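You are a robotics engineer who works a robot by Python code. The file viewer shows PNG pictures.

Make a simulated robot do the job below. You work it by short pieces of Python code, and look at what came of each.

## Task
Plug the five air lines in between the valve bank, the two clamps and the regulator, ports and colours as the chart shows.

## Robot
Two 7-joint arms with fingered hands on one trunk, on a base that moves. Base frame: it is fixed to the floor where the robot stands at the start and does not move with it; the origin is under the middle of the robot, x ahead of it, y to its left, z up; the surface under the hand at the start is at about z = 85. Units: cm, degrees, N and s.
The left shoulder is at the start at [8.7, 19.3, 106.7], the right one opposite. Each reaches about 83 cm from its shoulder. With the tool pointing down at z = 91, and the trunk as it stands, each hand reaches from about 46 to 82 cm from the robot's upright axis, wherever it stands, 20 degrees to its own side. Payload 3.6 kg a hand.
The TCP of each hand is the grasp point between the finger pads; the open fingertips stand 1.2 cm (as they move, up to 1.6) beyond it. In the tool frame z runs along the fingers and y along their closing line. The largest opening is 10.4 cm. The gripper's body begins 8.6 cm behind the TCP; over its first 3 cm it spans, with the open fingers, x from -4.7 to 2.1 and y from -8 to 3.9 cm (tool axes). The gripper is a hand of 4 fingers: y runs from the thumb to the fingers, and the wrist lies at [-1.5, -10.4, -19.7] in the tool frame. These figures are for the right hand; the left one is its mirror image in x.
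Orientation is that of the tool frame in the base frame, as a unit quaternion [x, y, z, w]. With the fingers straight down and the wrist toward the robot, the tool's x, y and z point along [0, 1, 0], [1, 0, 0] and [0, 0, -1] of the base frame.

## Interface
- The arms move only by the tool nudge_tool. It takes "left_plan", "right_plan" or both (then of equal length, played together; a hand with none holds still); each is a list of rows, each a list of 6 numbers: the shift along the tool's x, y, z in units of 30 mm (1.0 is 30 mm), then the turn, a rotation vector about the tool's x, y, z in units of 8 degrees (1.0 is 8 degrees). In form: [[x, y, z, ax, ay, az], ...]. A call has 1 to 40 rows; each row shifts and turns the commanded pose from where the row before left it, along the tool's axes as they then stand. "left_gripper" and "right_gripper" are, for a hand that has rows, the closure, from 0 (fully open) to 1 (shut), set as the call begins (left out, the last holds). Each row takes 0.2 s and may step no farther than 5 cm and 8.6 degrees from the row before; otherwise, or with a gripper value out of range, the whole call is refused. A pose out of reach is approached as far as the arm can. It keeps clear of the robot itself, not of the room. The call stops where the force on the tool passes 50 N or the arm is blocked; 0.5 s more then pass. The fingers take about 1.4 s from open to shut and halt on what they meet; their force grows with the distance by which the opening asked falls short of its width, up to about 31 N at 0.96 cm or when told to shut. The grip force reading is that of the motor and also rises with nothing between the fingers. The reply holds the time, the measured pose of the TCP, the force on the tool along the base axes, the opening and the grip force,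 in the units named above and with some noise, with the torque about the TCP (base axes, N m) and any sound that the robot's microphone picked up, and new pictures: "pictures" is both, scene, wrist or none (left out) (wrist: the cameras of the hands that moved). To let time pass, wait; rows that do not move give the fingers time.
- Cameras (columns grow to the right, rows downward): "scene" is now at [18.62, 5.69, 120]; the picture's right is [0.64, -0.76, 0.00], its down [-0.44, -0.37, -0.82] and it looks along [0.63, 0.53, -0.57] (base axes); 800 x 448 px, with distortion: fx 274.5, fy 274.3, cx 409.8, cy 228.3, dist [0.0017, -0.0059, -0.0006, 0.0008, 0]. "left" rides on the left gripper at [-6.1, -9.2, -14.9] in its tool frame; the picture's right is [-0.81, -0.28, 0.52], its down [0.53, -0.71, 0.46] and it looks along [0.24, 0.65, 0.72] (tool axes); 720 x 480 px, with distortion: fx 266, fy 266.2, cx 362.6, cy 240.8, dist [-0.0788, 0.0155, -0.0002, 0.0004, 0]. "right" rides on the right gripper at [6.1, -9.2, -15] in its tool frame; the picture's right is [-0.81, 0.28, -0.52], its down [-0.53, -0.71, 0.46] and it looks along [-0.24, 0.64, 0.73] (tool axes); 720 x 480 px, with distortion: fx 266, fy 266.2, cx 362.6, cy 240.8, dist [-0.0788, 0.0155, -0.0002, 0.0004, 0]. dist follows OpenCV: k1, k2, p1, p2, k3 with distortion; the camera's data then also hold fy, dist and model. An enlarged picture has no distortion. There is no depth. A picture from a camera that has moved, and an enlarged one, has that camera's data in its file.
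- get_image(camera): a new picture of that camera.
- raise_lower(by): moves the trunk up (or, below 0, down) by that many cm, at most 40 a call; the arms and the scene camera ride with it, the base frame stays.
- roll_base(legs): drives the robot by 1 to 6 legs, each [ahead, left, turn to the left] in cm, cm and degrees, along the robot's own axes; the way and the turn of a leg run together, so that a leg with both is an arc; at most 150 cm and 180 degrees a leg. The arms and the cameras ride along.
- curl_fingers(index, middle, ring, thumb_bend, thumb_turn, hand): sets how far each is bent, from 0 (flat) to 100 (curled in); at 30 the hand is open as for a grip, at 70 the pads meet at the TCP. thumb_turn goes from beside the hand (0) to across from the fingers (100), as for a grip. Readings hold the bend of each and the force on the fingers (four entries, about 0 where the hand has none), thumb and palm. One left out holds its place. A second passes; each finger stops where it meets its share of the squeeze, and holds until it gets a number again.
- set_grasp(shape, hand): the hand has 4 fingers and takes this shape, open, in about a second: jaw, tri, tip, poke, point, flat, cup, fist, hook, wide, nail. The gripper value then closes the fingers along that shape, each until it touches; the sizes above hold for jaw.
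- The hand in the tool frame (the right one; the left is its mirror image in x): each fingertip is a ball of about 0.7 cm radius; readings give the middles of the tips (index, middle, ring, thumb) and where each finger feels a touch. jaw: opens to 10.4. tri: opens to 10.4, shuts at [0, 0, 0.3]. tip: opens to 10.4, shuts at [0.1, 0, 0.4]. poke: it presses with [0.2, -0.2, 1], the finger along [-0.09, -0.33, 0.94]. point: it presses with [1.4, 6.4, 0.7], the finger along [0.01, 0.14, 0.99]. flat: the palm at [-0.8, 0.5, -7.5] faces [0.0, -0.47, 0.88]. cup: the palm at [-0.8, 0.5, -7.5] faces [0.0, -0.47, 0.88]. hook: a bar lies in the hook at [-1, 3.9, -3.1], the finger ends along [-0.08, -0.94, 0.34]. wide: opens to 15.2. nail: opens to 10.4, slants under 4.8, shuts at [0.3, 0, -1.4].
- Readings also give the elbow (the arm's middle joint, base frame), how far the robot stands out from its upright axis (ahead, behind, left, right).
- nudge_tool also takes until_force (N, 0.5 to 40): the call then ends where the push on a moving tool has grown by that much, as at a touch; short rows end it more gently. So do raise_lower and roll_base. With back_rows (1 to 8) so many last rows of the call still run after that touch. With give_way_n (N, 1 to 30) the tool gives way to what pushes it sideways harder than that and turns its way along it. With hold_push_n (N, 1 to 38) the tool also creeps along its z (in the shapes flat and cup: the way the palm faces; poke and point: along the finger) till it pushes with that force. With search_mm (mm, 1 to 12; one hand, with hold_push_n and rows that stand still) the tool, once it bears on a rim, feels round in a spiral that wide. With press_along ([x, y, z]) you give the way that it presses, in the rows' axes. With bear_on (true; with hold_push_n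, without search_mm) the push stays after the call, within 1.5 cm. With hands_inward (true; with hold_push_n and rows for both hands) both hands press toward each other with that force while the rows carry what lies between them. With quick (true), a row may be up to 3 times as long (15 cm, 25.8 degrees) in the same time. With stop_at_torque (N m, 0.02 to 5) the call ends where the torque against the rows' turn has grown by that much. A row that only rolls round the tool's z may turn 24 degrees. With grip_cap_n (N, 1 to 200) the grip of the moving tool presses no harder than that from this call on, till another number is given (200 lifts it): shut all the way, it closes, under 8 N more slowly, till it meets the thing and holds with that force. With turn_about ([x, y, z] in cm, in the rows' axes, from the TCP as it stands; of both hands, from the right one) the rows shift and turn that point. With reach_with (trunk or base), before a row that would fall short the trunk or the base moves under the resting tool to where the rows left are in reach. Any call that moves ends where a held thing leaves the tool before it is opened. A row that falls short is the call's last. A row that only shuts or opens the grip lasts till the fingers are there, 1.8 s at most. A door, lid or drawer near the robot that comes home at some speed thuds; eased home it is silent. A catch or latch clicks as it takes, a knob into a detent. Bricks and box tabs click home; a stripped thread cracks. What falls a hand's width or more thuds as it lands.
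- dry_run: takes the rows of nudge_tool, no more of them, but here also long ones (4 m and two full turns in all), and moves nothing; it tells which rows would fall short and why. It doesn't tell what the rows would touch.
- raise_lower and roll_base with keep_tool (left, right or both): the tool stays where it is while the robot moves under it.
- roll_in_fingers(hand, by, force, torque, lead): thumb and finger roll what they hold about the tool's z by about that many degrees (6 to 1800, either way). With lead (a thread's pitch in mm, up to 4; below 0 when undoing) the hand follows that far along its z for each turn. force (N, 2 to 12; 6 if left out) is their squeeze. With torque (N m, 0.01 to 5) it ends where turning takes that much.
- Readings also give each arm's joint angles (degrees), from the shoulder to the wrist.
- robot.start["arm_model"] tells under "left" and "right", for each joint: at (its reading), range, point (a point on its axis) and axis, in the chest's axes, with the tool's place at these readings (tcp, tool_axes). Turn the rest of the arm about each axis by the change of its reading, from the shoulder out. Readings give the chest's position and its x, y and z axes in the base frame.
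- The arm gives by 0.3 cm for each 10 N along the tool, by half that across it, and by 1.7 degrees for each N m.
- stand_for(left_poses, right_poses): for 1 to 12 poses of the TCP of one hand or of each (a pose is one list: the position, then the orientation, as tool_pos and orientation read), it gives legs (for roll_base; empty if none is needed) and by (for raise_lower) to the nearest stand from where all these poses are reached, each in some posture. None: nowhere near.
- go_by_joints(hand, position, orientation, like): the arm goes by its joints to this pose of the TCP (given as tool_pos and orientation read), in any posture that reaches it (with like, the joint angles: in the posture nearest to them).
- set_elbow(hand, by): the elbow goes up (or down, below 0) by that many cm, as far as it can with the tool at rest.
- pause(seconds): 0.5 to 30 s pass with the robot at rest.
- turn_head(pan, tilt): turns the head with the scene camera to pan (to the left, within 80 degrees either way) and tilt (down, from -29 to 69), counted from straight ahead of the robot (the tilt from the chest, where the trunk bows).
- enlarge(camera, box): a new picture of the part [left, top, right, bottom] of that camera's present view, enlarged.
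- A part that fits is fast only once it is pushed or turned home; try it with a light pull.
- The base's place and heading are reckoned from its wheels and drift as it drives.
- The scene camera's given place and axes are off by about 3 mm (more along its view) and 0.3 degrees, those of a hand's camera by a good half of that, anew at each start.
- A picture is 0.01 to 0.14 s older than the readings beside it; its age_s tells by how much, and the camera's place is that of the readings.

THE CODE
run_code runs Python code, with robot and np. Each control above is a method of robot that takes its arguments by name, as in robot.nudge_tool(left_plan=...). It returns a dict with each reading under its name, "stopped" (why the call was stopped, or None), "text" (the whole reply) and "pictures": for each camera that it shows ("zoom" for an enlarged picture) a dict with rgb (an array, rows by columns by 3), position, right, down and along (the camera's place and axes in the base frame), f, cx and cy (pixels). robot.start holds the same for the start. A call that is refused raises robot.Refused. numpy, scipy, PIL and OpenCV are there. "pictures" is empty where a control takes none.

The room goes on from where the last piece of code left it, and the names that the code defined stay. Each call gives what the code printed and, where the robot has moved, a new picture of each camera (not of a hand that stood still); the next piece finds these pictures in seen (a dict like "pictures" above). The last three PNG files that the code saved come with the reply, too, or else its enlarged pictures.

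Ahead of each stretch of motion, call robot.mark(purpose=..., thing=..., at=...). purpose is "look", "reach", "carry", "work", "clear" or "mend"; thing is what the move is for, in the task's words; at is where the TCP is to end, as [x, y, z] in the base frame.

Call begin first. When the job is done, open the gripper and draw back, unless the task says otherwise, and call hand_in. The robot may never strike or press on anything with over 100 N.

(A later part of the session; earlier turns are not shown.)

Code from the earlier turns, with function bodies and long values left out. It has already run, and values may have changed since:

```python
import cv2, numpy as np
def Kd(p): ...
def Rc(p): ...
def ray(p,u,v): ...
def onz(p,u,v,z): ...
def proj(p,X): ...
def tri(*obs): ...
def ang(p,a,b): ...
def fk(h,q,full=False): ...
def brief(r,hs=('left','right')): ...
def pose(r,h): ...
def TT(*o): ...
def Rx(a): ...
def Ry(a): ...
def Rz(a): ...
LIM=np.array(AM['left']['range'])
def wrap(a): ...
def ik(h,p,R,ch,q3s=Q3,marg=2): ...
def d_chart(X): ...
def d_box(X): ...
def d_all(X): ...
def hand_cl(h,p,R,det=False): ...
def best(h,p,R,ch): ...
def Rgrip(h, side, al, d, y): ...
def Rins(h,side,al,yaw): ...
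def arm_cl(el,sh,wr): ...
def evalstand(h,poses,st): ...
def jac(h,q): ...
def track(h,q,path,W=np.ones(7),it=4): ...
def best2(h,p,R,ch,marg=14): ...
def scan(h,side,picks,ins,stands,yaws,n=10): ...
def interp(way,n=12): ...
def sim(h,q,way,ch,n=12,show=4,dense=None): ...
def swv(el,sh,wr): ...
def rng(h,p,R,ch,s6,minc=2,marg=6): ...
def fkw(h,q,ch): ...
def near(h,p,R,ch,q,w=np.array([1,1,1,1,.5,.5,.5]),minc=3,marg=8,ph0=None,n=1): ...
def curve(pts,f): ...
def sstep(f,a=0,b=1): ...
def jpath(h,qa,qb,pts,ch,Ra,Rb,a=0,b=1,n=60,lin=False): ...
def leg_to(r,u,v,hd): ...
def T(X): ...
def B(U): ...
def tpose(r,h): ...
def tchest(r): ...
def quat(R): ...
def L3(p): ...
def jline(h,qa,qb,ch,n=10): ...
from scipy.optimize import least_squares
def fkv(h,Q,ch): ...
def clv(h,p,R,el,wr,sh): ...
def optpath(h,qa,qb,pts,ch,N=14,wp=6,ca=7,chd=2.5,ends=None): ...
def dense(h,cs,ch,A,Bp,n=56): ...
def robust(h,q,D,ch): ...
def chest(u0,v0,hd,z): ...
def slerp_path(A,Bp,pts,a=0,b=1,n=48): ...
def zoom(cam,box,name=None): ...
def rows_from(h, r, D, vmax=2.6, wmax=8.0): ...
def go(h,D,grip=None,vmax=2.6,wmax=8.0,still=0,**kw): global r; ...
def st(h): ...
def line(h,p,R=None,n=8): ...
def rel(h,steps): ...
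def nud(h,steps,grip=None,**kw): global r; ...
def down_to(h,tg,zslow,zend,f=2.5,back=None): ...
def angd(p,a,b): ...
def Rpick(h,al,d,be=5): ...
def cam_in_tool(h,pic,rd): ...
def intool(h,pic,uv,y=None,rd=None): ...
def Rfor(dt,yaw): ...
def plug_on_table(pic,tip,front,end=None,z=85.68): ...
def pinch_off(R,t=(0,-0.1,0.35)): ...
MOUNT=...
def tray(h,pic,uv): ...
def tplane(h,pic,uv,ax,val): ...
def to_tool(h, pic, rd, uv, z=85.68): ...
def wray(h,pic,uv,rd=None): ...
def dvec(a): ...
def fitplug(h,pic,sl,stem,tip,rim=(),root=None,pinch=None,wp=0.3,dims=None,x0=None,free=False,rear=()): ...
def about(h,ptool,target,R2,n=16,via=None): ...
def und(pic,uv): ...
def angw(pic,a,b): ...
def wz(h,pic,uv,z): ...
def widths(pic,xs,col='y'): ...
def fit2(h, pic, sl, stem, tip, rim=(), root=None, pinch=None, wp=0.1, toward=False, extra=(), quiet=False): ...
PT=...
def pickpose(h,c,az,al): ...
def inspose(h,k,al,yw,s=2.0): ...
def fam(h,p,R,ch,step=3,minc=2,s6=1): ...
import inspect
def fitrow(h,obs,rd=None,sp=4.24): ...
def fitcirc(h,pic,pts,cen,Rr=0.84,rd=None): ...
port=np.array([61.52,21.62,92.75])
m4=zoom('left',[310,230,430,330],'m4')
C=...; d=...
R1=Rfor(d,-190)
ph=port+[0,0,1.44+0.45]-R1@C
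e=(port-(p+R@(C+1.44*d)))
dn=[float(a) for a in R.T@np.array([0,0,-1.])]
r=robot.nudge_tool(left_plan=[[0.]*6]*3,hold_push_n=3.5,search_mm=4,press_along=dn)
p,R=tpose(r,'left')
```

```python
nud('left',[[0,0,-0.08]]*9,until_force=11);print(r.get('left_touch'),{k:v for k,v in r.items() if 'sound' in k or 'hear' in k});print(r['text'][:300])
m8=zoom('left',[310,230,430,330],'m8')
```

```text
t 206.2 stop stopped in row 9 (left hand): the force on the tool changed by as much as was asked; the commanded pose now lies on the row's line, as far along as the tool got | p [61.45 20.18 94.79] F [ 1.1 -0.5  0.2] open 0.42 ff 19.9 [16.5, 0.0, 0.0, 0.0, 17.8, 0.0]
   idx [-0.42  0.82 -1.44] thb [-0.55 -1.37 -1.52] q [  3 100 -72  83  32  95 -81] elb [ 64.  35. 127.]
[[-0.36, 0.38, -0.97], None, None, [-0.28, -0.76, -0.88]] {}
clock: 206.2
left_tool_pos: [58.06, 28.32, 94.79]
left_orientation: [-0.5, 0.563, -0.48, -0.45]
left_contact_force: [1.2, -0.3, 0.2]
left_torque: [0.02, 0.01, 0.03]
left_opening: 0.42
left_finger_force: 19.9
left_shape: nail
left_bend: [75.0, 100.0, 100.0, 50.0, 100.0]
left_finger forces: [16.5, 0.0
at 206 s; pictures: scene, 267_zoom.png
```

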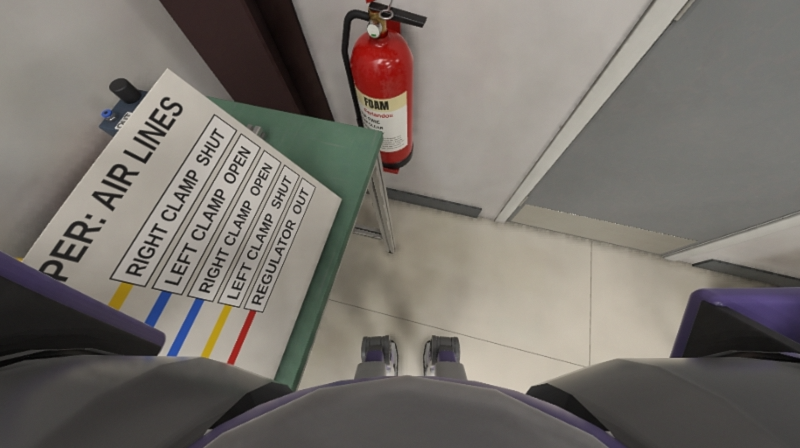

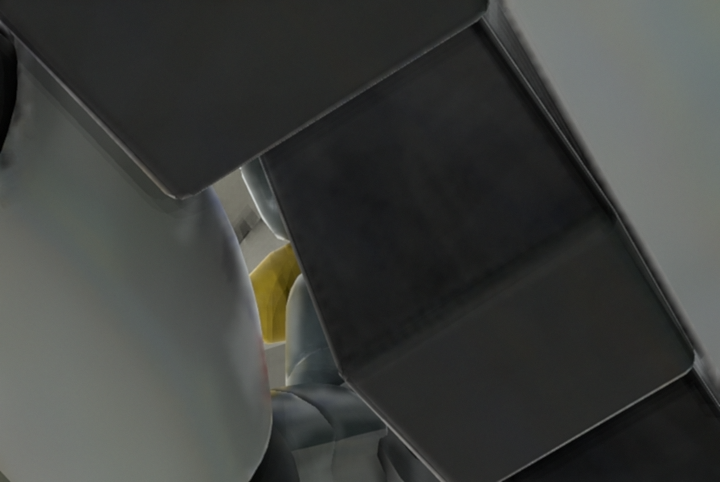

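```python
nud('left',[[0,0,0.08]]*9,until_force=3.5);print(r.get('left_touch'));print([l for l in r['text'].split('\n') if 'sound' in l or 'heard' in l or 'click' in l])
m9=zoom('left',[310,230,430,330],'m9')
```

```text
t 208.4 stop None | p [61.42 20.26 95.54] F [ 0.5 -0.5 -0.4] open 0.39 ff 20.6 [17.2, 0.1, 0.0, 0.0, 18.1, 0.0]
   idx [-0.37  0.84 -1.29] thb [-0.44 -1.3  -1.46] q [  3 101 -73  84  32  95 -81] elb [ 64.  35. 127.]
[[-0.36, 0.34, -0.98], None, None, [-0.3, -0.79, -0.89]]
[]
at 208 s; pictures: scene, left, 270_zoom.png
```

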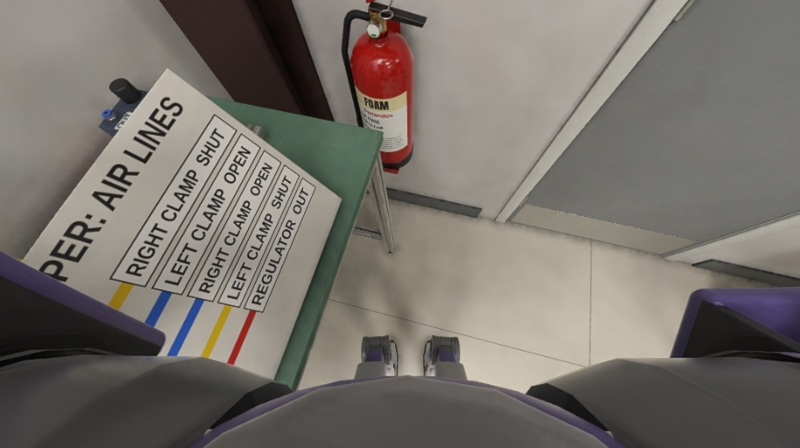

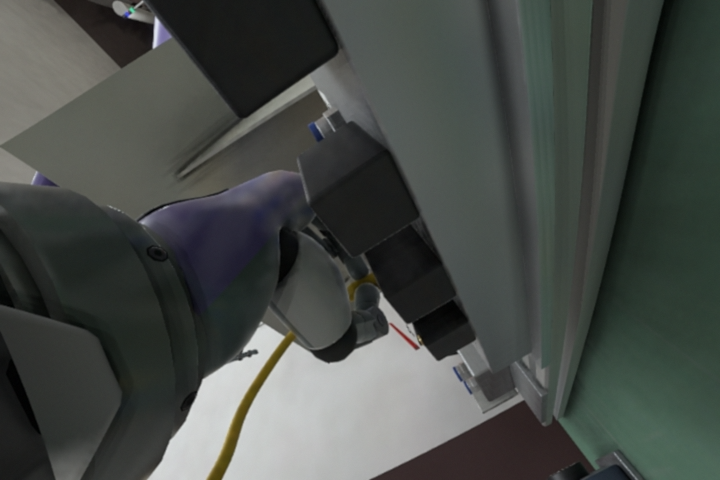

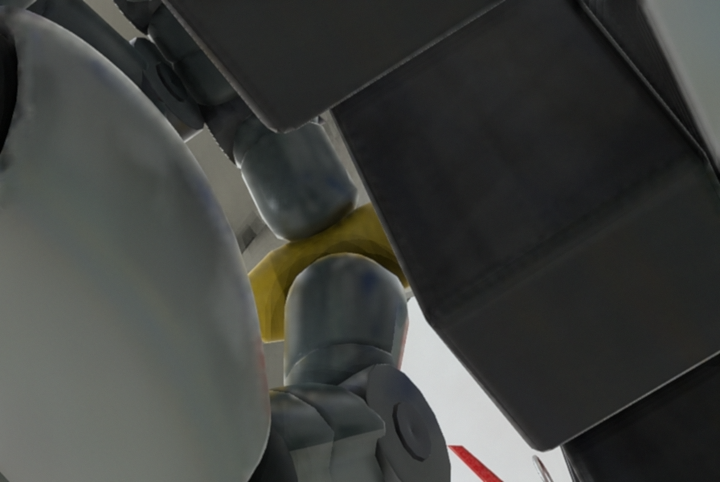

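```python
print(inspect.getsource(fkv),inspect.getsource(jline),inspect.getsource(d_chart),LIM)
ch=tchest(r);qr=np.array(r['right_joint angles'])
oR,AR=MOUNT['right']
def campx(h,p,R,X):
    o,A=MOUNT[h];w=A@(R.T@(np.array(X)-(p+R@o)));return 266*w[:2]/w[2]+[362,240],np.linalg.norm(w)
def obs_pose(h,q0,ch,camdes,look,px=(200,240),wq=0.03,ca=7,chd=6,qs=None):
    def res(q):
        p,R,el,wr,sh=fkv(h,q[None],ch);a,hd=clv(h,p,R,el,wr,sh);p,R=p[0],R[0]
        o,A=MOUNT[h];cam=p+R@o;w=A@(R.T@(np.array(look)-cam));w/=np.linalg.norm(w)
        wd=np.array([(px[0]-362)/266,(px[1]-240)/266,1]);wd/=np.linalg.norm(wd)
        return np.r_[(cam-camdes)*0.5,(w-wd)*15,wq*(q-q0),2*max(0,ca-a[0]),2*max(0,chd-hd[0]),0.5*np.maximum(0,np.maximum(q-LIMS(h)[:,1]+10,LIMS(h)[:,0]+10-q))]
    s=least_squares(res,q0 if qs is None else qs);q=s.x;p,R,el,wr,sh=fkv(h,q[None],ch);a,hd=clv(h,p,R,el,wr,sh)
    print('q',np.round(q),'cost %.1f'%s.cost,'tcp',p[0],'cam',p[0]+R[0]@MOUNT[h][0],'px',campx(h,p[0],R[0],look),'el',el[0],'cl',a,hd);return q,p[0],R[0]
def LIMS(h): return LIM
print({k:[j['range'] for j in robot.start['arm_model'][k]['joints']] if 'joints' in robot.start['arm_model'][k] else robot.start['arm_model'][k].keys() for k in('left','right')})
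for cd in([56,-4,113],[53,-2,120],[58,-8,108]):
    obs_pose('right',qr,ch,np.array(cd,float),PT['4'])
```

```text
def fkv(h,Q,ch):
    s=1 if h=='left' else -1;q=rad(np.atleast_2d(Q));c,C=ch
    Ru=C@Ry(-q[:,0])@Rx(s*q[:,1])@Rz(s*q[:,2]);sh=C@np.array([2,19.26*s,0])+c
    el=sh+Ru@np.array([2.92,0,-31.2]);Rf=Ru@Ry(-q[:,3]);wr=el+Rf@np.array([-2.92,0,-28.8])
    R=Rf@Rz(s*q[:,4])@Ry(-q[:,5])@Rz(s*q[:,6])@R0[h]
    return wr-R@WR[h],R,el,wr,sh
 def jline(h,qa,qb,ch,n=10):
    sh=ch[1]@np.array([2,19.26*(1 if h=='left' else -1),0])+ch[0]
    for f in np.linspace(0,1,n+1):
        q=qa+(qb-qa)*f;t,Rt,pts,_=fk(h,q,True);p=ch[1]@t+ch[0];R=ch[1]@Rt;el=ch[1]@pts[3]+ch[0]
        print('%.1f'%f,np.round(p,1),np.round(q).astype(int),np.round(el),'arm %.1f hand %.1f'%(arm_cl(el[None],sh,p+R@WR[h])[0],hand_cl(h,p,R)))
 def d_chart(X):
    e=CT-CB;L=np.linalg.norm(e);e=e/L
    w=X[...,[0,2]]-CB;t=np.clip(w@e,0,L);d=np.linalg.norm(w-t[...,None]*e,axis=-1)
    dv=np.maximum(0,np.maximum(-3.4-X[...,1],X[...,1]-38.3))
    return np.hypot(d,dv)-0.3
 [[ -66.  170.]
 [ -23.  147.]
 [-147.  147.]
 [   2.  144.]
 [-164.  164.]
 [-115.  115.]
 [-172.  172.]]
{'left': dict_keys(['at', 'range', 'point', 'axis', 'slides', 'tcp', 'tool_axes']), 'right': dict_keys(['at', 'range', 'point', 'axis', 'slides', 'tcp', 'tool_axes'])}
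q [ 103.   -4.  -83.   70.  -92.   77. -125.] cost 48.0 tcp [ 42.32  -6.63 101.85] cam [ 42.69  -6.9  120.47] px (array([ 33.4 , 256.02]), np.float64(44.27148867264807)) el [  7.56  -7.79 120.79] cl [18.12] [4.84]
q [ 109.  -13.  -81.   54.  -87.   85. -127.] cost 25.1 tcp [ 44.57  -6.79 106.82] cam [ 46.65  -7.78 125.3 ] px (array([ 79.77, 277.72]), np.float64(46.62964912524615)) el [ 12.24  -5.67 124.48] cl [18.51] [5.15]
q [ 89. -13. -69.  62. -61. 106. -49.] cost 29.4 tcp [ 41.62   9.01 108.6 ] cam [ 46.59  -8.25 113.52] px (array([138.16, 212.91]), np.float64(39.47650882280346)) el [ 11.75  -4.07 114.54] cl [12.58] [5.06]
at 208 s; pictures: none, as the robot has not moved
```

```python
def los(cam,X):
    t=np.linspace(0.02,0.98,60)[:,None];P=cam+(np.array(X)-cam)*t
    # chart and its side props (triangles behind it)
    dpro=np.hypot(np.maximum(0,np.maximum(P[:,0]-(54-(P[:,2]-85)*0.3),P[:,2]-106)),np.maximum(0,np.maximum(-3.4-P[:,1],P[:,1]-38.3)))
    return min(d_chart(P).min(),dpro.min())
rs=np.random.RandomState(0);sol=[]
def obs2(h,q0,qs,ch,look,wq=0.012):
    o,A=MOUNT[h]
    def res(q):
        p,R,el,wr,sh=fkv(h,q[None],ch);a,hd=clv(h,p,R,el,wr,sh);p,R=p[0],R[0]
        cam=p+R@o;w=A@(R.T@(np.array(look)-cam));dist=np.linalg.norm(w);w/=dist
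        wd=np.array([(200-362)/266 if h=='right' else (524-362)/266,0,1]);wd/=np.linalg.norm(wd);ang=np.degrees(np.arccos(np.clip(w@wd,-1,1)))
        return np.r_[dist*0.15,0.5*max(0,ang-14),wq*(q-q0),2*max(0,8-a[0]),2*max(0,7-hd[0]),3*max(0,2.0-los(cam,look)),0.5*np.maximum(0,np.maximum(q-LIM[:,1]+8,LIM[:,0]+8-q))]
    s=least_squares(res,qs,max_nfev=60);return s.cost,s.x
for i in range(40):
    sol.append(obs2('right',qr,np.clip(qr+rs.randn(7)*[25,15,40,20,60,50,60],LIM[:,0]+10,LIM[:,1]-10),ch,PT['4']))
sol.sort(key=lambda s:s[0])
for c_,q_ in sol[:10]:
    p_,R_,el,wr,sh=fkv('right',q_[None],ch);a,hd=clv('right',p_,R_,el,wr,sh);cam=p_[0]+R_[0]@oR
    print('%.1f'%c_,np.round(q_),'tcp',np.round(p_[0]),'cam',np.round(cam),campx('right',p_[0],R_[0],PT['4']),'el',np.round(el[0]),a,hd,'los %.1f'%los(cam,PT['4']))
print(sh,ch)
```

```text
16.1 [112. -16. -84.  87. -63.  92. -41.] tcp [ 40.  17. 109.] cam [ 48.   7. 123.] (array([ 95.01, 200.35]), np.float64(36.6375267527432)) el [ 14.  -5. 126.] [16.78] [6.78] los 1.9
16.1 [127. -16. -97.  87. -44.  78. -50.] tcp [ 40.  18. 110.] cam [ 48.   6. 123.] (array([101.56, 192.64]), np.float64(36.7147418782596)) el [ 13.  -4. 133.] [17.36] [6.82] los 1.9
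16.1 [128. -16. -97.  87. -43.  78. -50.] tcp [ 40.  18. 110.] cam [ 48.   6. 123.] (array([102.64, 191.61]), np.float64(36.72812674609551)) el [ 13.  -4. 133.] [17.37] [6.83] los 1.9
20.8 [ 142.  -16.  -93.   89.  -99.   60. -119.] tcp [ 51.   4. 117.] cam [ 44.  15. 130.] (array([ 89.33, 245.14]), np.float64(42.3177318503449)) el [ 13.  -1. 140.] [24.] [6.82] los 1.9
21.1 [ 139.  -16.  -92.   86.  -98.   61. -128.] tcp [ 51.   3. 117.] cam [ 44.  14. 130.] (array([ 91.11, 224.75]), np.float64(42.53607135938834)) el [ 13.  -1. 138.] [23.88] [6.84] los 1.9
21.1 [ 141.  -16.  -93.   85.  -96.   59. -129.] tcp [ 51.   3. 117.] cam [ 44.  14. 130.] (array([ 91.77, 222.98]), np.float64(42.61204951003485)) el [ 13.  -1. 139.] [23.95] [6.84] los 1.9
21.2 [ 152.  -16. -100.   92.  -93.   49. -108.] tcp [ 50.   5. 117.] cam [ 44.  16. 131.] (array([ 99.55, 276.19]), np.float64(42.60090548904298)) el [ 12.   2. 144.] [24.53] [6.83] los 1.9
21.6 [ 134.  -17.  -88.   82.  -98.   64. -139.] tcp [ 51.   2. 117.] cam [ 44.  12. 131.] (array([ 98.45, 206.62]), np.float64(43.01486973647411)) el [ 13.  -2. 136.] [23.68] [6.84] los 1.9
26.1 [ 107.  -12.  -70.   63.  -90.  107. -113.] tcp [ 39.  -2. 111.] cam [ 45.  -5. 128.] (array([ 89.42, 201.34]), np.float64(47.5028034444716)) el [ 12.  -6. 124.] [20.42] [6.65] los 2.0
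28.1 [  99.  -16.  -57.   55. -112.   96. -136.] tcp [ 45.  -8. 109.] cam [ 45.  -8. 127.] (array([ 81.18, 272.19]), np.float64(48.632496012930865)) el [ 13.  -5. 120.] [19.35] [6.64] los 1.8
[ -4.17  21.03 124.46] (array([ 14.14,  27.28, 125.15]), array([[ 0.22,  0.97,  0.08],
       [-0.91,  0.23, -0.34],
       [-0.35,  0.  ,  0.94]]))
at 208 s; pictures: none, as the robot has not moved
```

```python
qo=sol[8][1];p_,R_,el,wr,sh=fkv('right',qo[None],ch);po,Ro=p_[0],R_[0]
print(qo,po,Ro)
for t in([0,6.5,1],[0,-6.5,1],[0,7,-3]): print(po+Ro@t,d_all((po+Ro@t)[None]))
for k in PT: print(k,campx('right',po,Ro,PT[k]),'%.1f'%los(po+Ro@oR,PT[k]))
pr,Rr=tpose(r,'right');print(pr)
D=slerp_path(Rr,Ro,[pr,(pr+po)/2+[1,0,0],po],0,1);robust('right',qr,D,ch)
```

```text
[ 106.75  -11.96  -69.76   63.11  -89.97  107.37 -113.05] [ 39.1   -2.43 110.75] [[ 0.92  0.31 -0.23]
 [ 0.38 -0.59  0.71]
 [ 0.08 -0.75 -0.66]]
[ 40.88  -5.55 105.24] [5.08]
[ 36.87   2.13 114.93] [12.93]
[ 41.96  -8.7  107.51] [7.07]
P (array([116.61, 182.47]), np.float64(45.170856101635515)) 2.0
4 (array([ 89.42, 201.34]), np.float64(47.5028034444716)) 2.0
3 (array([ 62.33, 219.92]), np.float64(50.10715579781179)) 2.0
2 (array([ 35.71, 238.39]), np.float64(52.922936102369825)) 2.0
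1 (array([  9.57, 256.53]), np.float64(55.9094172947816)) 2.0
RO (array([205.4 ,  94.84]), np.float64(38.79810894826419)) 2.8
RS (array([246.97,  66.47]), np.float64(38.06359880250637)) 3.0
REG (array([ 140.76, -103.99]), np.float64(45.08226740215974)) 8.2
LS (array([-110.1 ,  319.84]), np.float64(67.53328774746502)) 2.8
LO (array([-143.76,  343.81]), np.float64(72.25532325469202)) 2.8
[ 26.2   -9.93 139.67]
  end [ 112  -10  -79   63  -80  101 -114] [ 11.  -6. 126.] min arm 20.9 hand 6.6 maxerr [0. 0.]
  end [ 126  -10 -100   63  -58   87 -119] [ 11.  -5. 132.] min arm 21.5 hand 6.6 maxerr [0. 0.]
  end [ 107  -12  -69   63  -90  108 -113] [ 12.  -6. 124.] min arm 20.4 hand 6.6 maxerr [0. 0.]
at 208 s; pictures: none, as the robot has not moved
```

```python
robot.mark(purpose='look',thing='valve bank ports',at=L3(po))
go('right',D,vmax=3.2,wmax=8)
pr,Rr=tpose(r,'right');px,_=campx('right',pr,Rr,PT['4']);print(px);st('left')
def pxd(h,X):
    p,R=tpose(r,h);o,A=MOUNT[h];w=A@(R.T@(np.array(X)-(p+R@o)));x=w[:2]/w[2];r2=x@x
    return x*(1-0.0788*r2+0.0155*r2*r2)*266+[362.6,240.8]
def zat(h,X,half=45,name=None):
    c=pxd(h,X);l=np.clip(c[0]-half,0,720-2*half);t=np.clip(c[1]-half*2/3,0,480-4*half/3)
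    return zoom(h,[l,t,l+2*half,t+4*half/3],name)
n1=zat('right',PT['4']+[0,0,1],45,'n1')
```

```text
t 211.5 stop None | p [ 39.14  -2.18 110.86] F [-0.5 -0.5  0.1] open 10.42 ff 0.0 [0.0, 0.0, 0.0, 0.1, 0.0, 0.0]
   idx [-0.01  5.81  0.21] thb [-0.02 -6.05  0.18] q [ 121  -10  -90   64  -68   94 -115] elb [ 11.  -6. 130.]
[ 92.42 200.46]
t 211.5 stop None | p [61.42 20.27 95.54] F [-1.   0.7 -0.8] open 0.39 ff 20.2 [16.4, 0.0, 0.1, 0.0, 17.5, 0.0]
   idx [-0.35  0.8  -1.39] thb [-0.44 -1.3  -1.46] q [  3 102 -73  84  33  95 -81] elb [ 64.  35. 128.]
at 211 s; pictures: scene, right, 273_zoom.png
```

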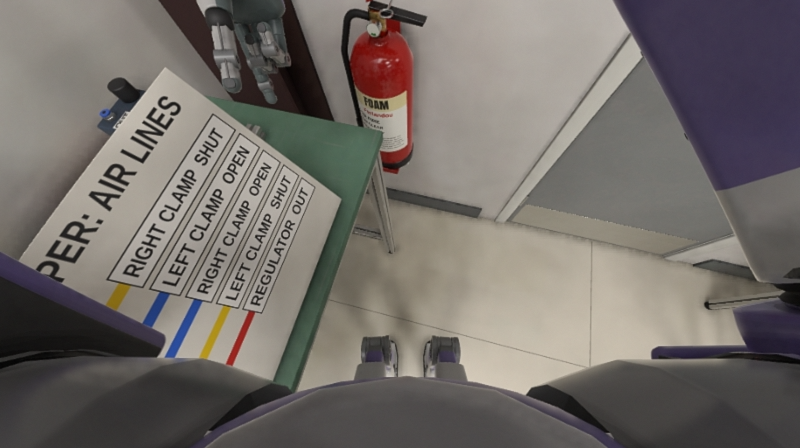

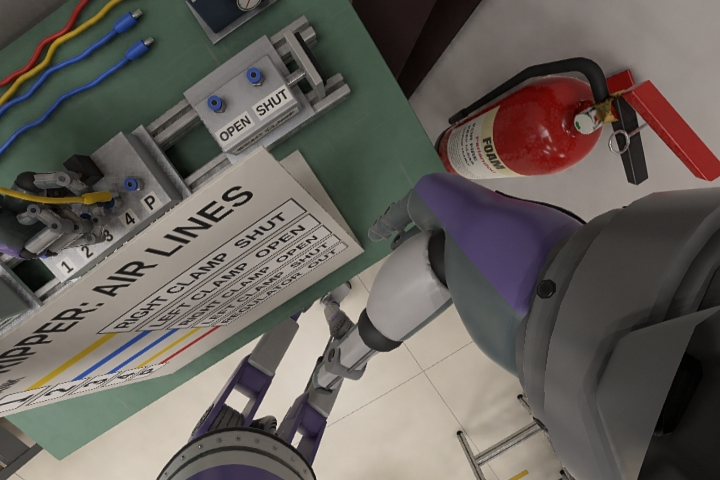

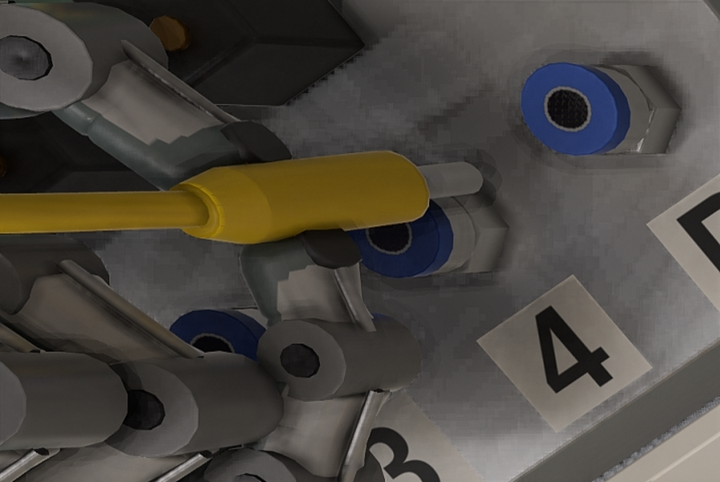

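```python
P4=wz('right',n1,(390,237),92.7);PP=wz('right',n1,(567,107),92.7);print(P4,PP,PP-P4)
o,w=wray('right',n1,(390,237));print(o,w)
p,R=tpose(r,'left');print('tip by hand',p+R@(C+1.44*d),'front',p+R@C,'pinch',p+R@np.array([-0.35,-0.2,-0.9]))
for nm,uv,z in(('tip',(464,180),91.85),('front',(392,191),93.15),('taper',(203,210),96.4)): print(nm,wz('right',n1,uv,z)-P4)
```

```text
[61.75 22.17 92.7 ] [61.82 17.91 92.7 ] [ 0.06 -4.26  0.  ]
[ 45.42  -5.23 128.13] [ 0.34  0.57 -0.74]
tip by hand [61.65 21.29 91.67] front [61.64 21.31 93.11] pinch [61.81 21.15 95.33]
tip [ 0.46 -1.21 -0.85]
front [ 0.39 -0.96  0.45]
taper [ 0.22 -0.73  3.7 ]
at 211 s; pictures: none, as the robot has not moved
```

```python
robot.mark(purpose='mend',thing='yellow air line over valve bank port 4',at=L3(p+[-0.45,1.05,1.6]))
nud('left',[[0,0,0.6],[0,0,0.7],[-0.15,0.35,0.3],[-0.2,0.45,0],[-0.1,0.25,0],[0,0,0]]);print(r.get('left_touch'))
n2=zat('right',PT['4']+[0,0,1.5],40,'n2')
n3=zoom('left',[310,230,430,330],'n3')
```

```text
t 212.7 stop None | p [61.07 21.36 97.22] F [ 0.1 -0.2 -0.6] open 0.39 ff 20.1 [16.4, 0.1, 0.0, 0.0, 17.5, 0.1]
   idx [-0.35  0.8  -1.39] thb [-0.44 -1.3  -1.46] q [  2 105 -76  87  34  97 -84] elb [ 64.  35. 129.]
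[[-0.33, 0.38, -1.01], None, None, [-0.21, -0.74, -0.93]]
at 213 s; pictures: scene, left, 276_zoom.png, 277_zoom.png
```

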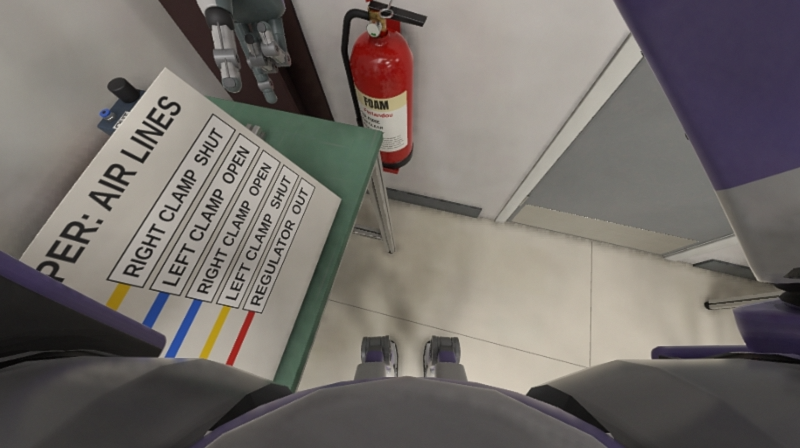

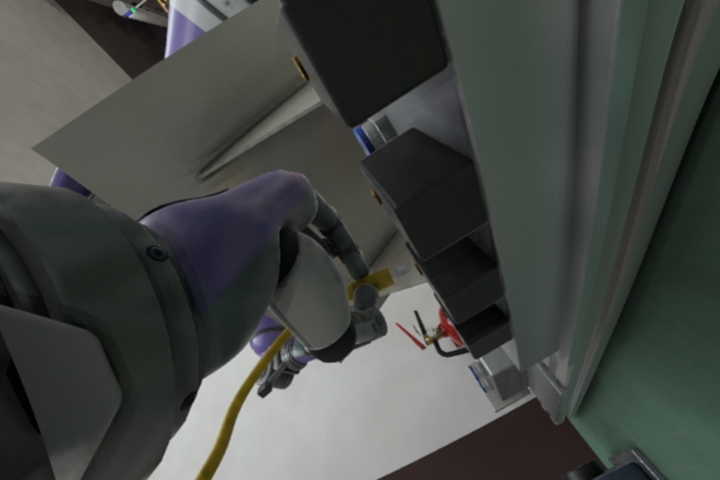

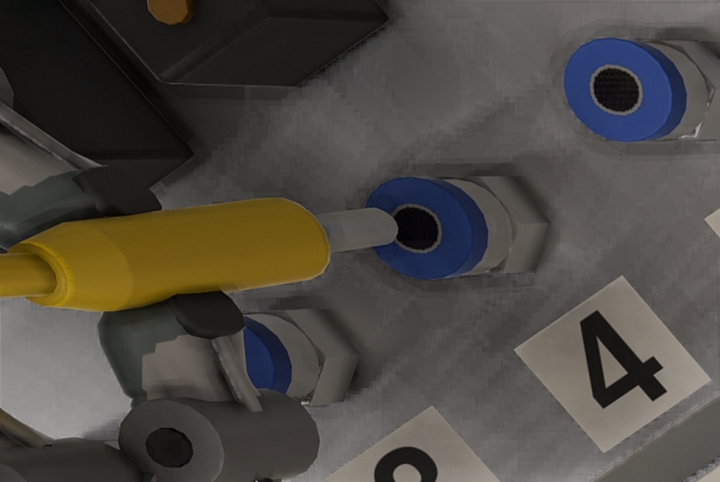

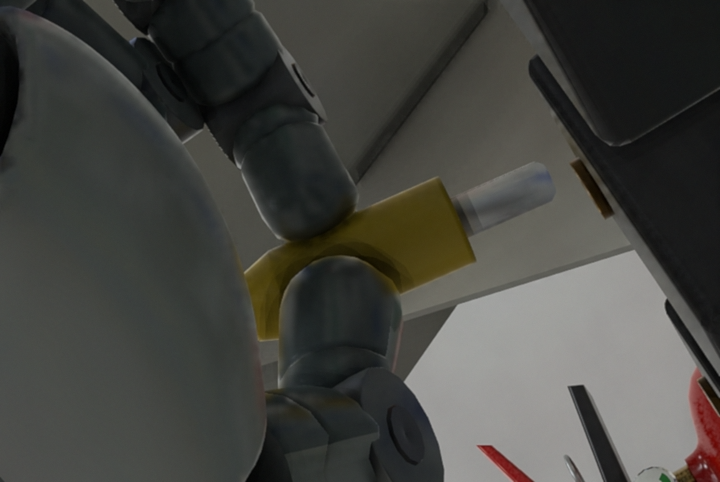

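```python
p,R=tpose(r,'left')
sl=[(290,240),(365,209),(436,178),(404,292),(440,276),(473,262)];stm=[(455,196),(530,163),(472,233),(550,200)]
for tw in(True,False):
    C,d=fit2('left',n3,sl,stm,(549,179),rim=[(439,177),(476,261),(458,219)],pinch=(-0.5,0.0,-0.8),toward=tw)
P4=wz('right',n2,(417,227),92.7)
for nm,uv,z in(('tip',(380,227),93.4),('front',(292,238),94.84),('taper',(40,273),98.1)): print(nm,wz('right',n2,uv,z)-P4)
```

```text
front [-2.11  0.09 -0.16] d [-0.96  0.03  0.29] alpha 17.0 yaw 1.9 rms 0.012 | world dir [ 0.03 -0.17 -0.99] tip [61.29 21.53 93.73]
front [-2.11  0.09 -0.16] d [-0.96  0.03  0.29] alpha 17.1 yaw 1.9 rms 0.012 | world dir [ 0.03 -0.17 -0.99] tip [61.29 21.53 93.73]
tip [-0.01 -0.07  0.7 ]
front [-0.11  0.    2.14]
taper [-0.24  0.44  5.4 ]
at 213 s; pictures: none, as the robot has not moved
```

```python
d=np.array([-0.965,0.02,0.26]);d/=np.linalg.norm(d);tipT=np.array([-2.11,0.09,-0.16])+1.44*np.array([-0.96,0.03,0.29]);C=tipT-1.44*d
port=np.array([61.48,21.88,92.58]);R1=Rfor(d,-190)
for s in(1.44,0.1): print(s,hand_cl('left',port+[0,0,s]-R1@C,R1,True))
go('left',about('left',tipT,port+[0,0,0.3],R1,6),vmax=0.6,wmax=3,still=1)
p,R=tpose(r,'left');print('tip',p+R@tipT)
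n4=zat('right',PT['4']+[0,0,1.5],40,'n4')
n5=zoom('left',[310,230,430,330],'n5')
```

```text
1.44 [4.57 7.55 4.37 6.94 4.15 3.24 2.95 3.79 2.   2.16 1.91 3.79 2.97 6.19 5.77 4.52 4.3 ]
0.1 [4.52 7.47 3.68 5.9  2.86 1.9  1.66 2.45 0.66 0.82 0.57 2.77 1.78 4.91 4.58 3.31 2.96]
t 214.2 stop None | p [61.29 21.08 96.4 ] F [-0.6  0.4 -0.3] open 0.34 ff 19.9 [17.1, 0.0, 0.1, 0.0, 18.1, 0.1]
   idx [-0.36  0.76 -1.37] thb [-0.28 -1.33 -1.43] q [  1 106 -74  88  34  94 -76] elb [ 64.  34. 130.]
tip [61.35 21.74 92.96]
at 214 s; pictures: scene, left, 280_zoom.png, 281_zoom.png
```

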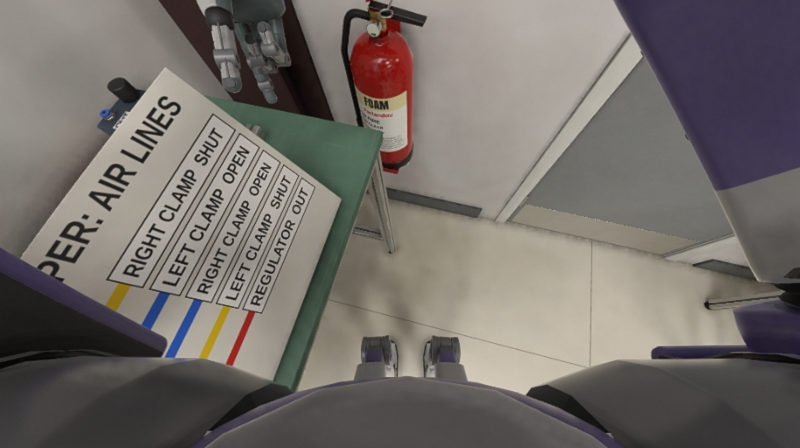

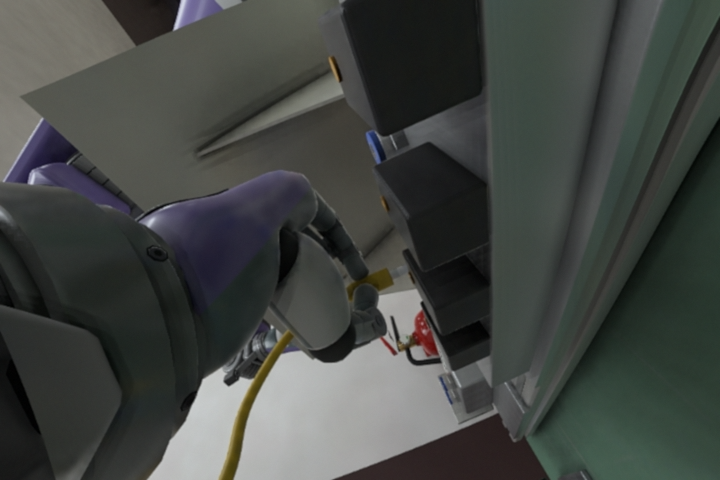

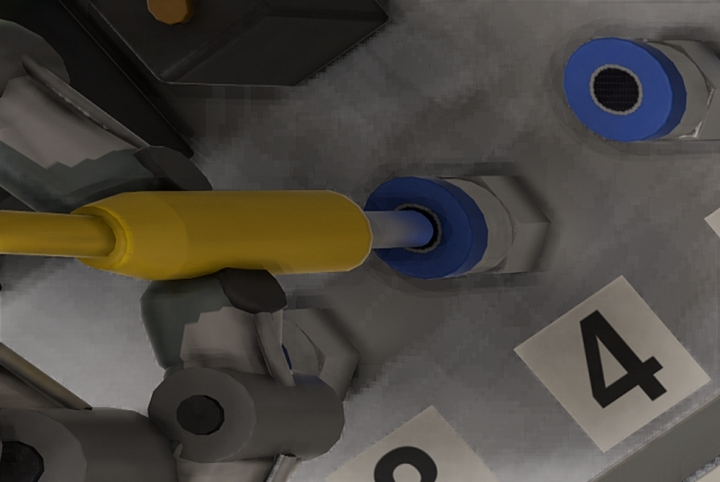

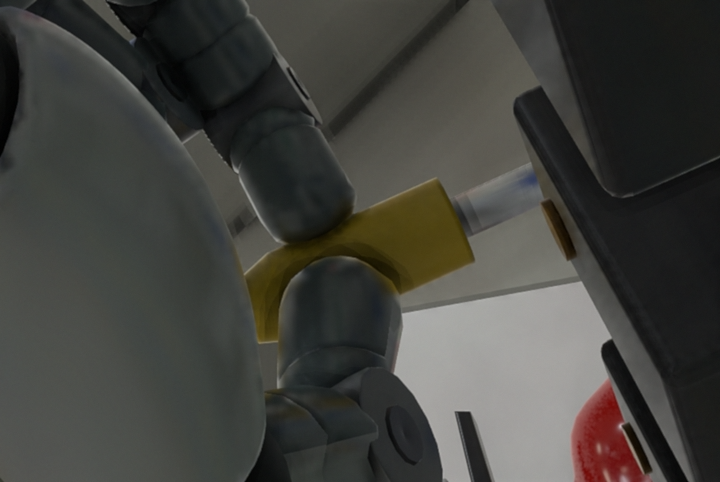

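```python
robot.mark(purpose='work',thing='yellow air line into valve bank port 4',at=L3(port+[0,0,0.1]-R1@C))
nud('left',[[0.07,0.1,-0.13],[0.07,0.09,-0.13]]+[[0,0,-0.12]]*12,until_force=3);print(r.get('left_touch'))
p,R=tpose(r,'left');print('tip',p+R@tipT)
n6=zat('right',PT['4']+[0,0,1.5],40,'n6')
```

```text
t 216.2 stop stopped in row 7 (left hand): the force on the tool changed by as much as was asked; the commanded pose now lies on the row's line, as far along as the tool got | p [61.4  21.49 95.67] F [-0.  -0.3 -0.3] open 0.28 ff 20.1 [17.5, 0.0, 0.0, 0.0, 18.0, 0.0]
   idx [-0.36  0.76 -1.37] thb [-0.28 -1.33 -1.43] q [  1 105 -74  87  33  94 -76] elb [ 64.  34. 129.]
[[-0.15, 0.31, -0.85], None, None, [-0.17, -0.78, -0.8]]
tip [61.46 22.16 92.23]
at 216 s; pictures: scene, left, 284_zoom.png
```

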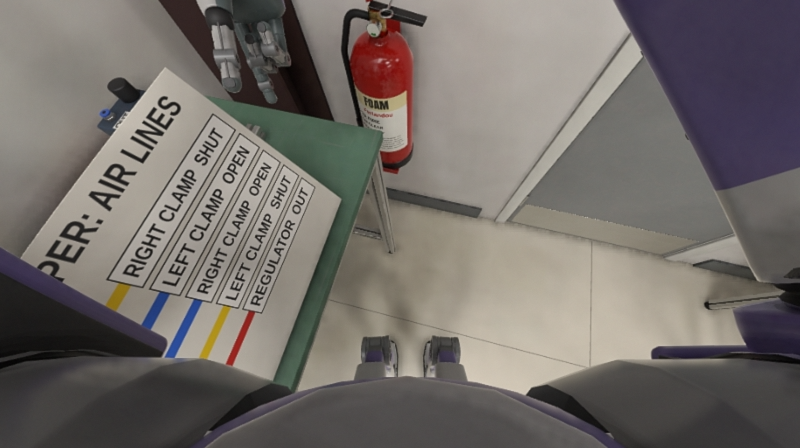

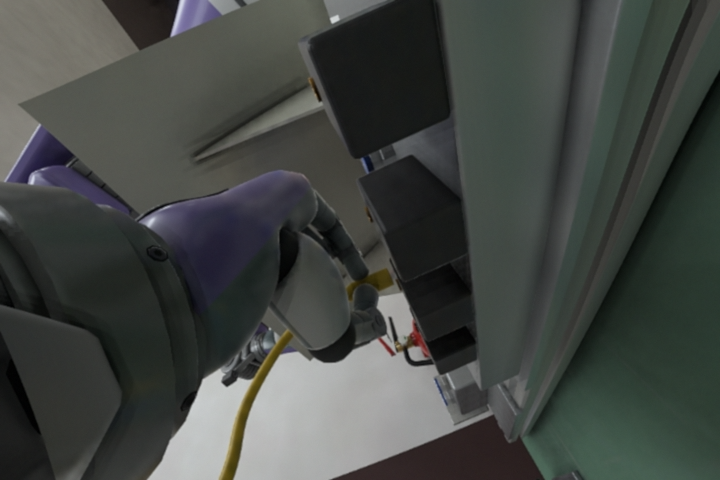

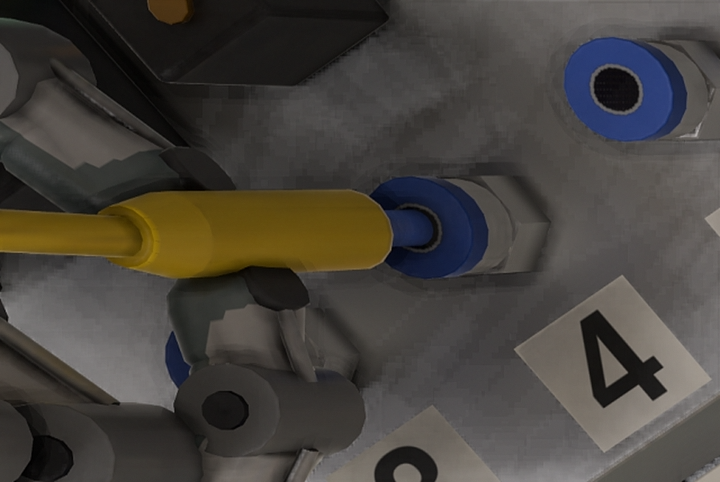

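```python
nud('left',[[0,-0.08,-0.06],[0,-0.08,-0.08]]+[[0,0,-0.1]]*13,until_force=10);print(r.get('left_touch'));print([l for l in r['text'].split('\n') if 'sound' in l or 'heard' in l or 'click' in l])
p,R=tpose(r,'left');print('tip',p+R@tipT)
n7=zat('right',PT['4']+[0,0,1.5],40,'n7')
```

```text
t 218.9 stop stopped in row 11 (left hand): the force on the tool changed by as much as was asked; the commanded pose now lies on the row's line, as far along as the tool got | p [61.43 21.25 95.05] F [-1.6  0.9  0.4] open 0.27 ff 20.0 [19.9, 0.1, 0.0, 0.0, 18.9, 0.0]
   idx [-0.36  0.76 -1.37] thb [-0.21 -1.32 -1.47] q [  1 104 -73  86  33  93 -75] elb [ 64.  34. 128.]
[[-0.21, 0.41, -0.87], None, None, [-0.01, -0.73, -0.85]]
[]
tip [61.48 21.91 91.61]
at 219 s; pictures: scene, left, 287_zoom.png
```

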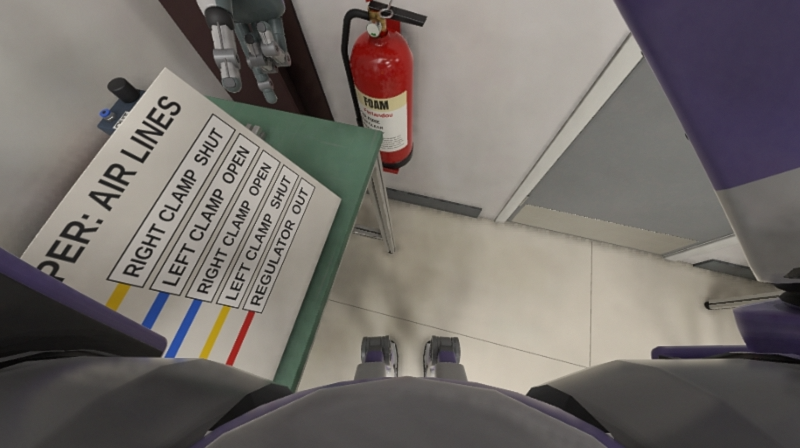

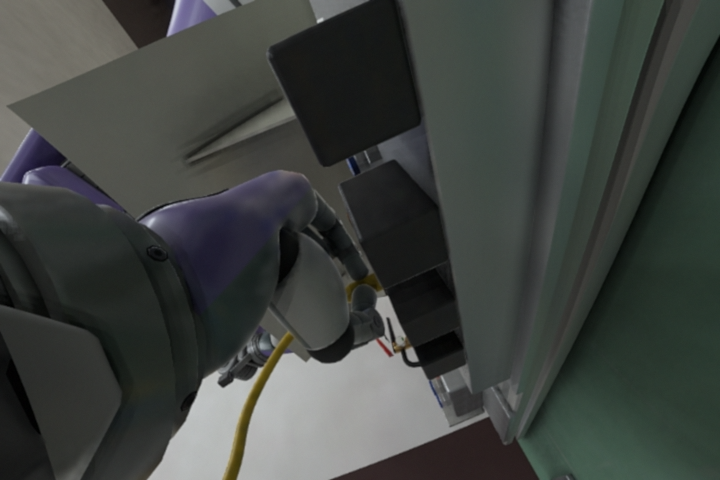

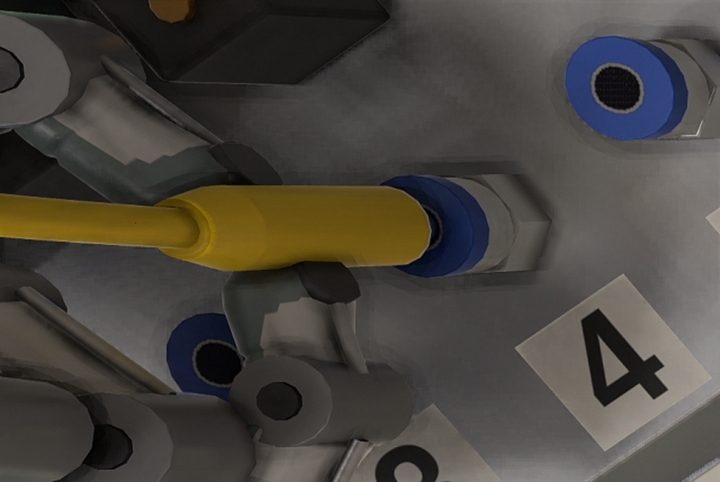

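```python
print([k for k in r.keys() if not k.startswith(('left_','right_'))])
nud('left',[[0,0,-0.1]]*9,until_force=18);print(r.get('left_touch'));print([k for k in r.keys() if not k.startswith(('left_','right_'))])
p,R=tpose(r,'left');print('tip',p+R@tipT)
n8=zat('right',PT['4']+[0,0,1.5],40,'n8')
```

```text
['stopped', 'text', 'clock', "left joints allow a turn about the tool's z of", 'trunk travel left (down, up)', 'robot x, y, heading', 'stands out', 'chest position', 'chest axes', 'head pan, tilt', 'stopped in row 11 (left hand)', 'pictures']
t 221.0 stop None | p [61.45 21.18 94.4 ] F [-2.7  3.1  9.8] open 0.27 ff 20.1 [22.1, 0.0, 0.1, 0.1, 18.8, 0.1]
   idx [-0.36  0.76 -1.37] thb [-0.05 -1.15 -1.48] q [  1 102 -73  85  32  93 -75] elb [ 64.  35. 128.]
[[-0.25, 0.44, -0.96], None, None, [0.17, -0.81, -0.77]]
['stopped', 'text', 'clock', "left joints allow a turn about the tool's z of", 'trunk travel left (down, up)', 'robot x, y, heading', 'stands out', 'chest position', 'chest axes', 'head pan, tilt', 'pictures']
tip [61.49 21.84 90.96]
at 221 s; pictures: scene, left, 290_zoom.png
```

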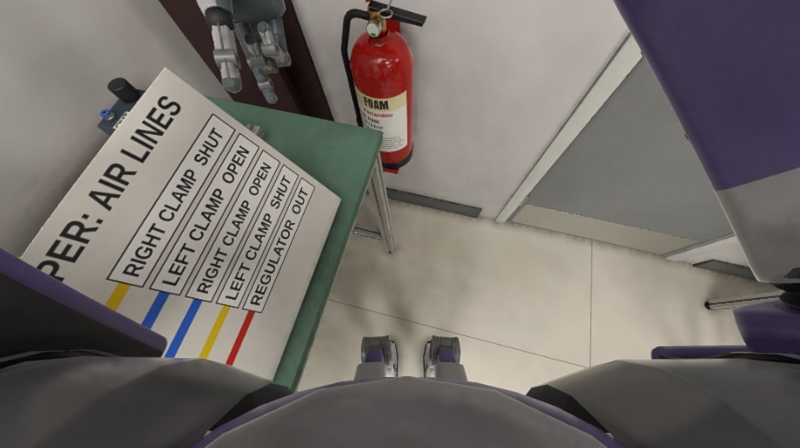

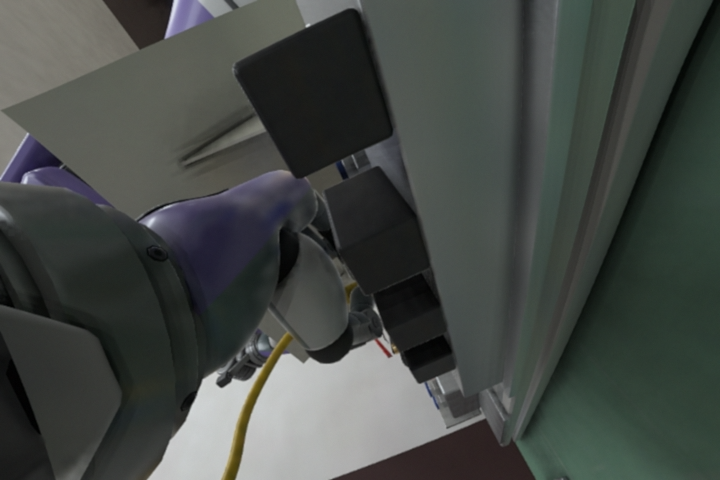

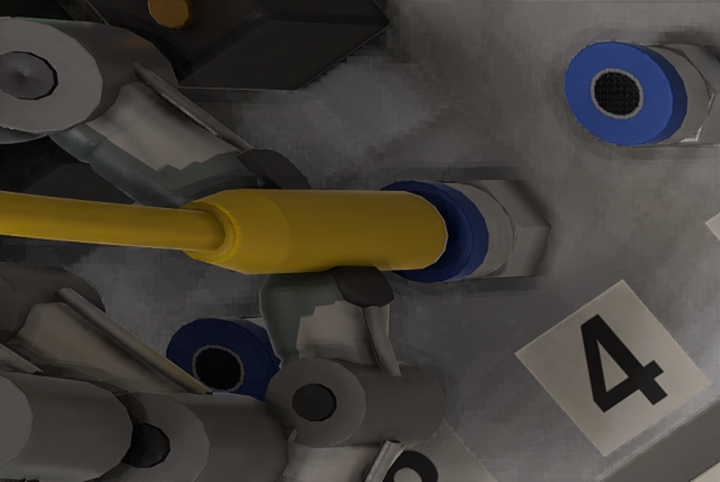

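```python
nud('left',[[0,0,0.12],[0,0,0.12],[0,0,0.06],[0,0,0],[0,0,0]]);print(r.get('left_mean force'))
nud('left',[[0,0,0.08]]*7,until_force=5);print(r.get('left_touch'));print([k for k in r.keys() if not k.startswith(('left_','right_'))])
p,R=tpose(r,'left');print('tip',p+R@tipT)
n9=zat('right',PT['4']+[0,0,1.5],40,'n9')
```

```text
t 222.1 stop None | p [61.46 21.19 94.41] F [-3.6  2.4  2.9] open 0.27 ff 20.2 [21.7, 0.0, 0.0, 0.1, 18.8, 0.0]
   idx [-0.36  0.76 -1.37] thb [-0.05 -1.15 -1.48] q [  1 103 -73  85  32  93 -75] elb [ 64.  34. 128.]
[-3.4, 1.49, 2.58]
t 223.4 stop stopped in row 4 (left hand): the force on the tool changed by as much as was asked; the commanded pose now lies on the row's line, as far along as the tool got | p [61.46 21.21 94.45] F [-2.8  2.3 -0.6] open 0.27 ff 20.1 [20.8, 0.0, 0.0, 0.0, 18.9, 0.1]
   idx [-0.36  0.76 -1.37] thb [-0.17 -1.2  -1.49] q [  1 103 -73  85  33  93 -75] elb [ 64.  34. 128.]
[[-0.32, 0.39, -0.74], None, None, [0.09, -0.78, -0.77]]
['stopped', 'text', 'clock', "left joints allow a turn about the tool's z of", 'trunk travel left (down, up)', 'robot x, y, heading', 'stands out', 'chest position', 'chest axes', 'head pan, tilt', 'stopped in row 4 (left hand)', 'pictures']
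tip [61.52 21.88 91.01]
at 223 s; pictures: scene, 294_zoom.png
```

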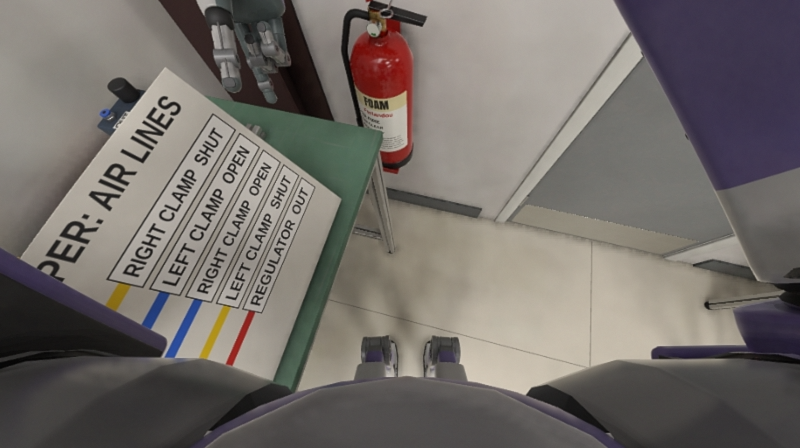

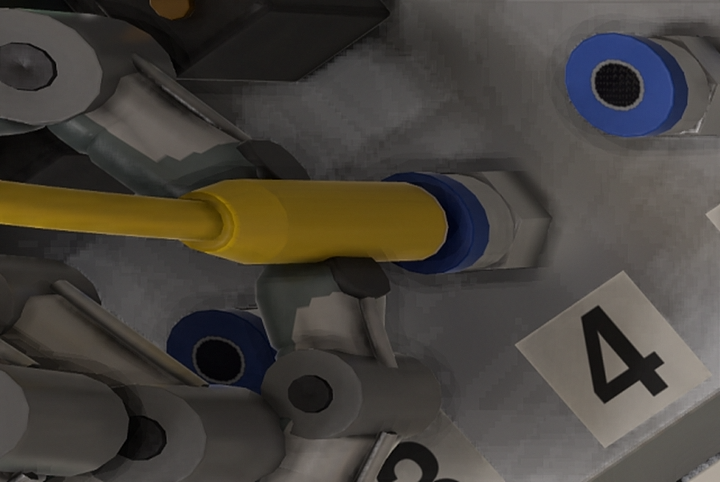

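```python
nud('left',[[-0.06,0.05,-0.1]]+[[0,0,-0.1]]*11,until_force=20);print(r.get('left_touch'));print([k for k in r.keys() if not k.startswith(('left_','right_'))])
p,R=tpose(r,'left');print('tip',p+R@tipT)
n10=zat('right',PT['4']+[0,0,1.5],40,'n10')
```

```text
t 225.9 stop None | p [61.46 21.43 93.74] F [-1.   5.2 14.8] open 0.32 ff 20.0 [22.1, 0.1, 0.0, 0.0, 20.2, 0.0]
   idx [-0.31  0.97 -1.16] thb [-0.17 -1.2  -1.49] q [  1 101 -72  84  32  93 -74] elb [ 64.  35. 127.]
[[0.03, 0.54, -0.71], None, None, [0.22, -0.79, -0.71]]
['stopped', 'text', 'clock', "left joints allow a turn about the tool's z of", 'trunk travel left (down, up)', 'robot x, y, heading', 'stands out', 'chest position', 'chest axes', 'head pan, tilt', 'heard', 'pictures']
tip [61.51 22.09 90.3 ]
at 226 s; pictures: scene, left, 297_zoom.png
```

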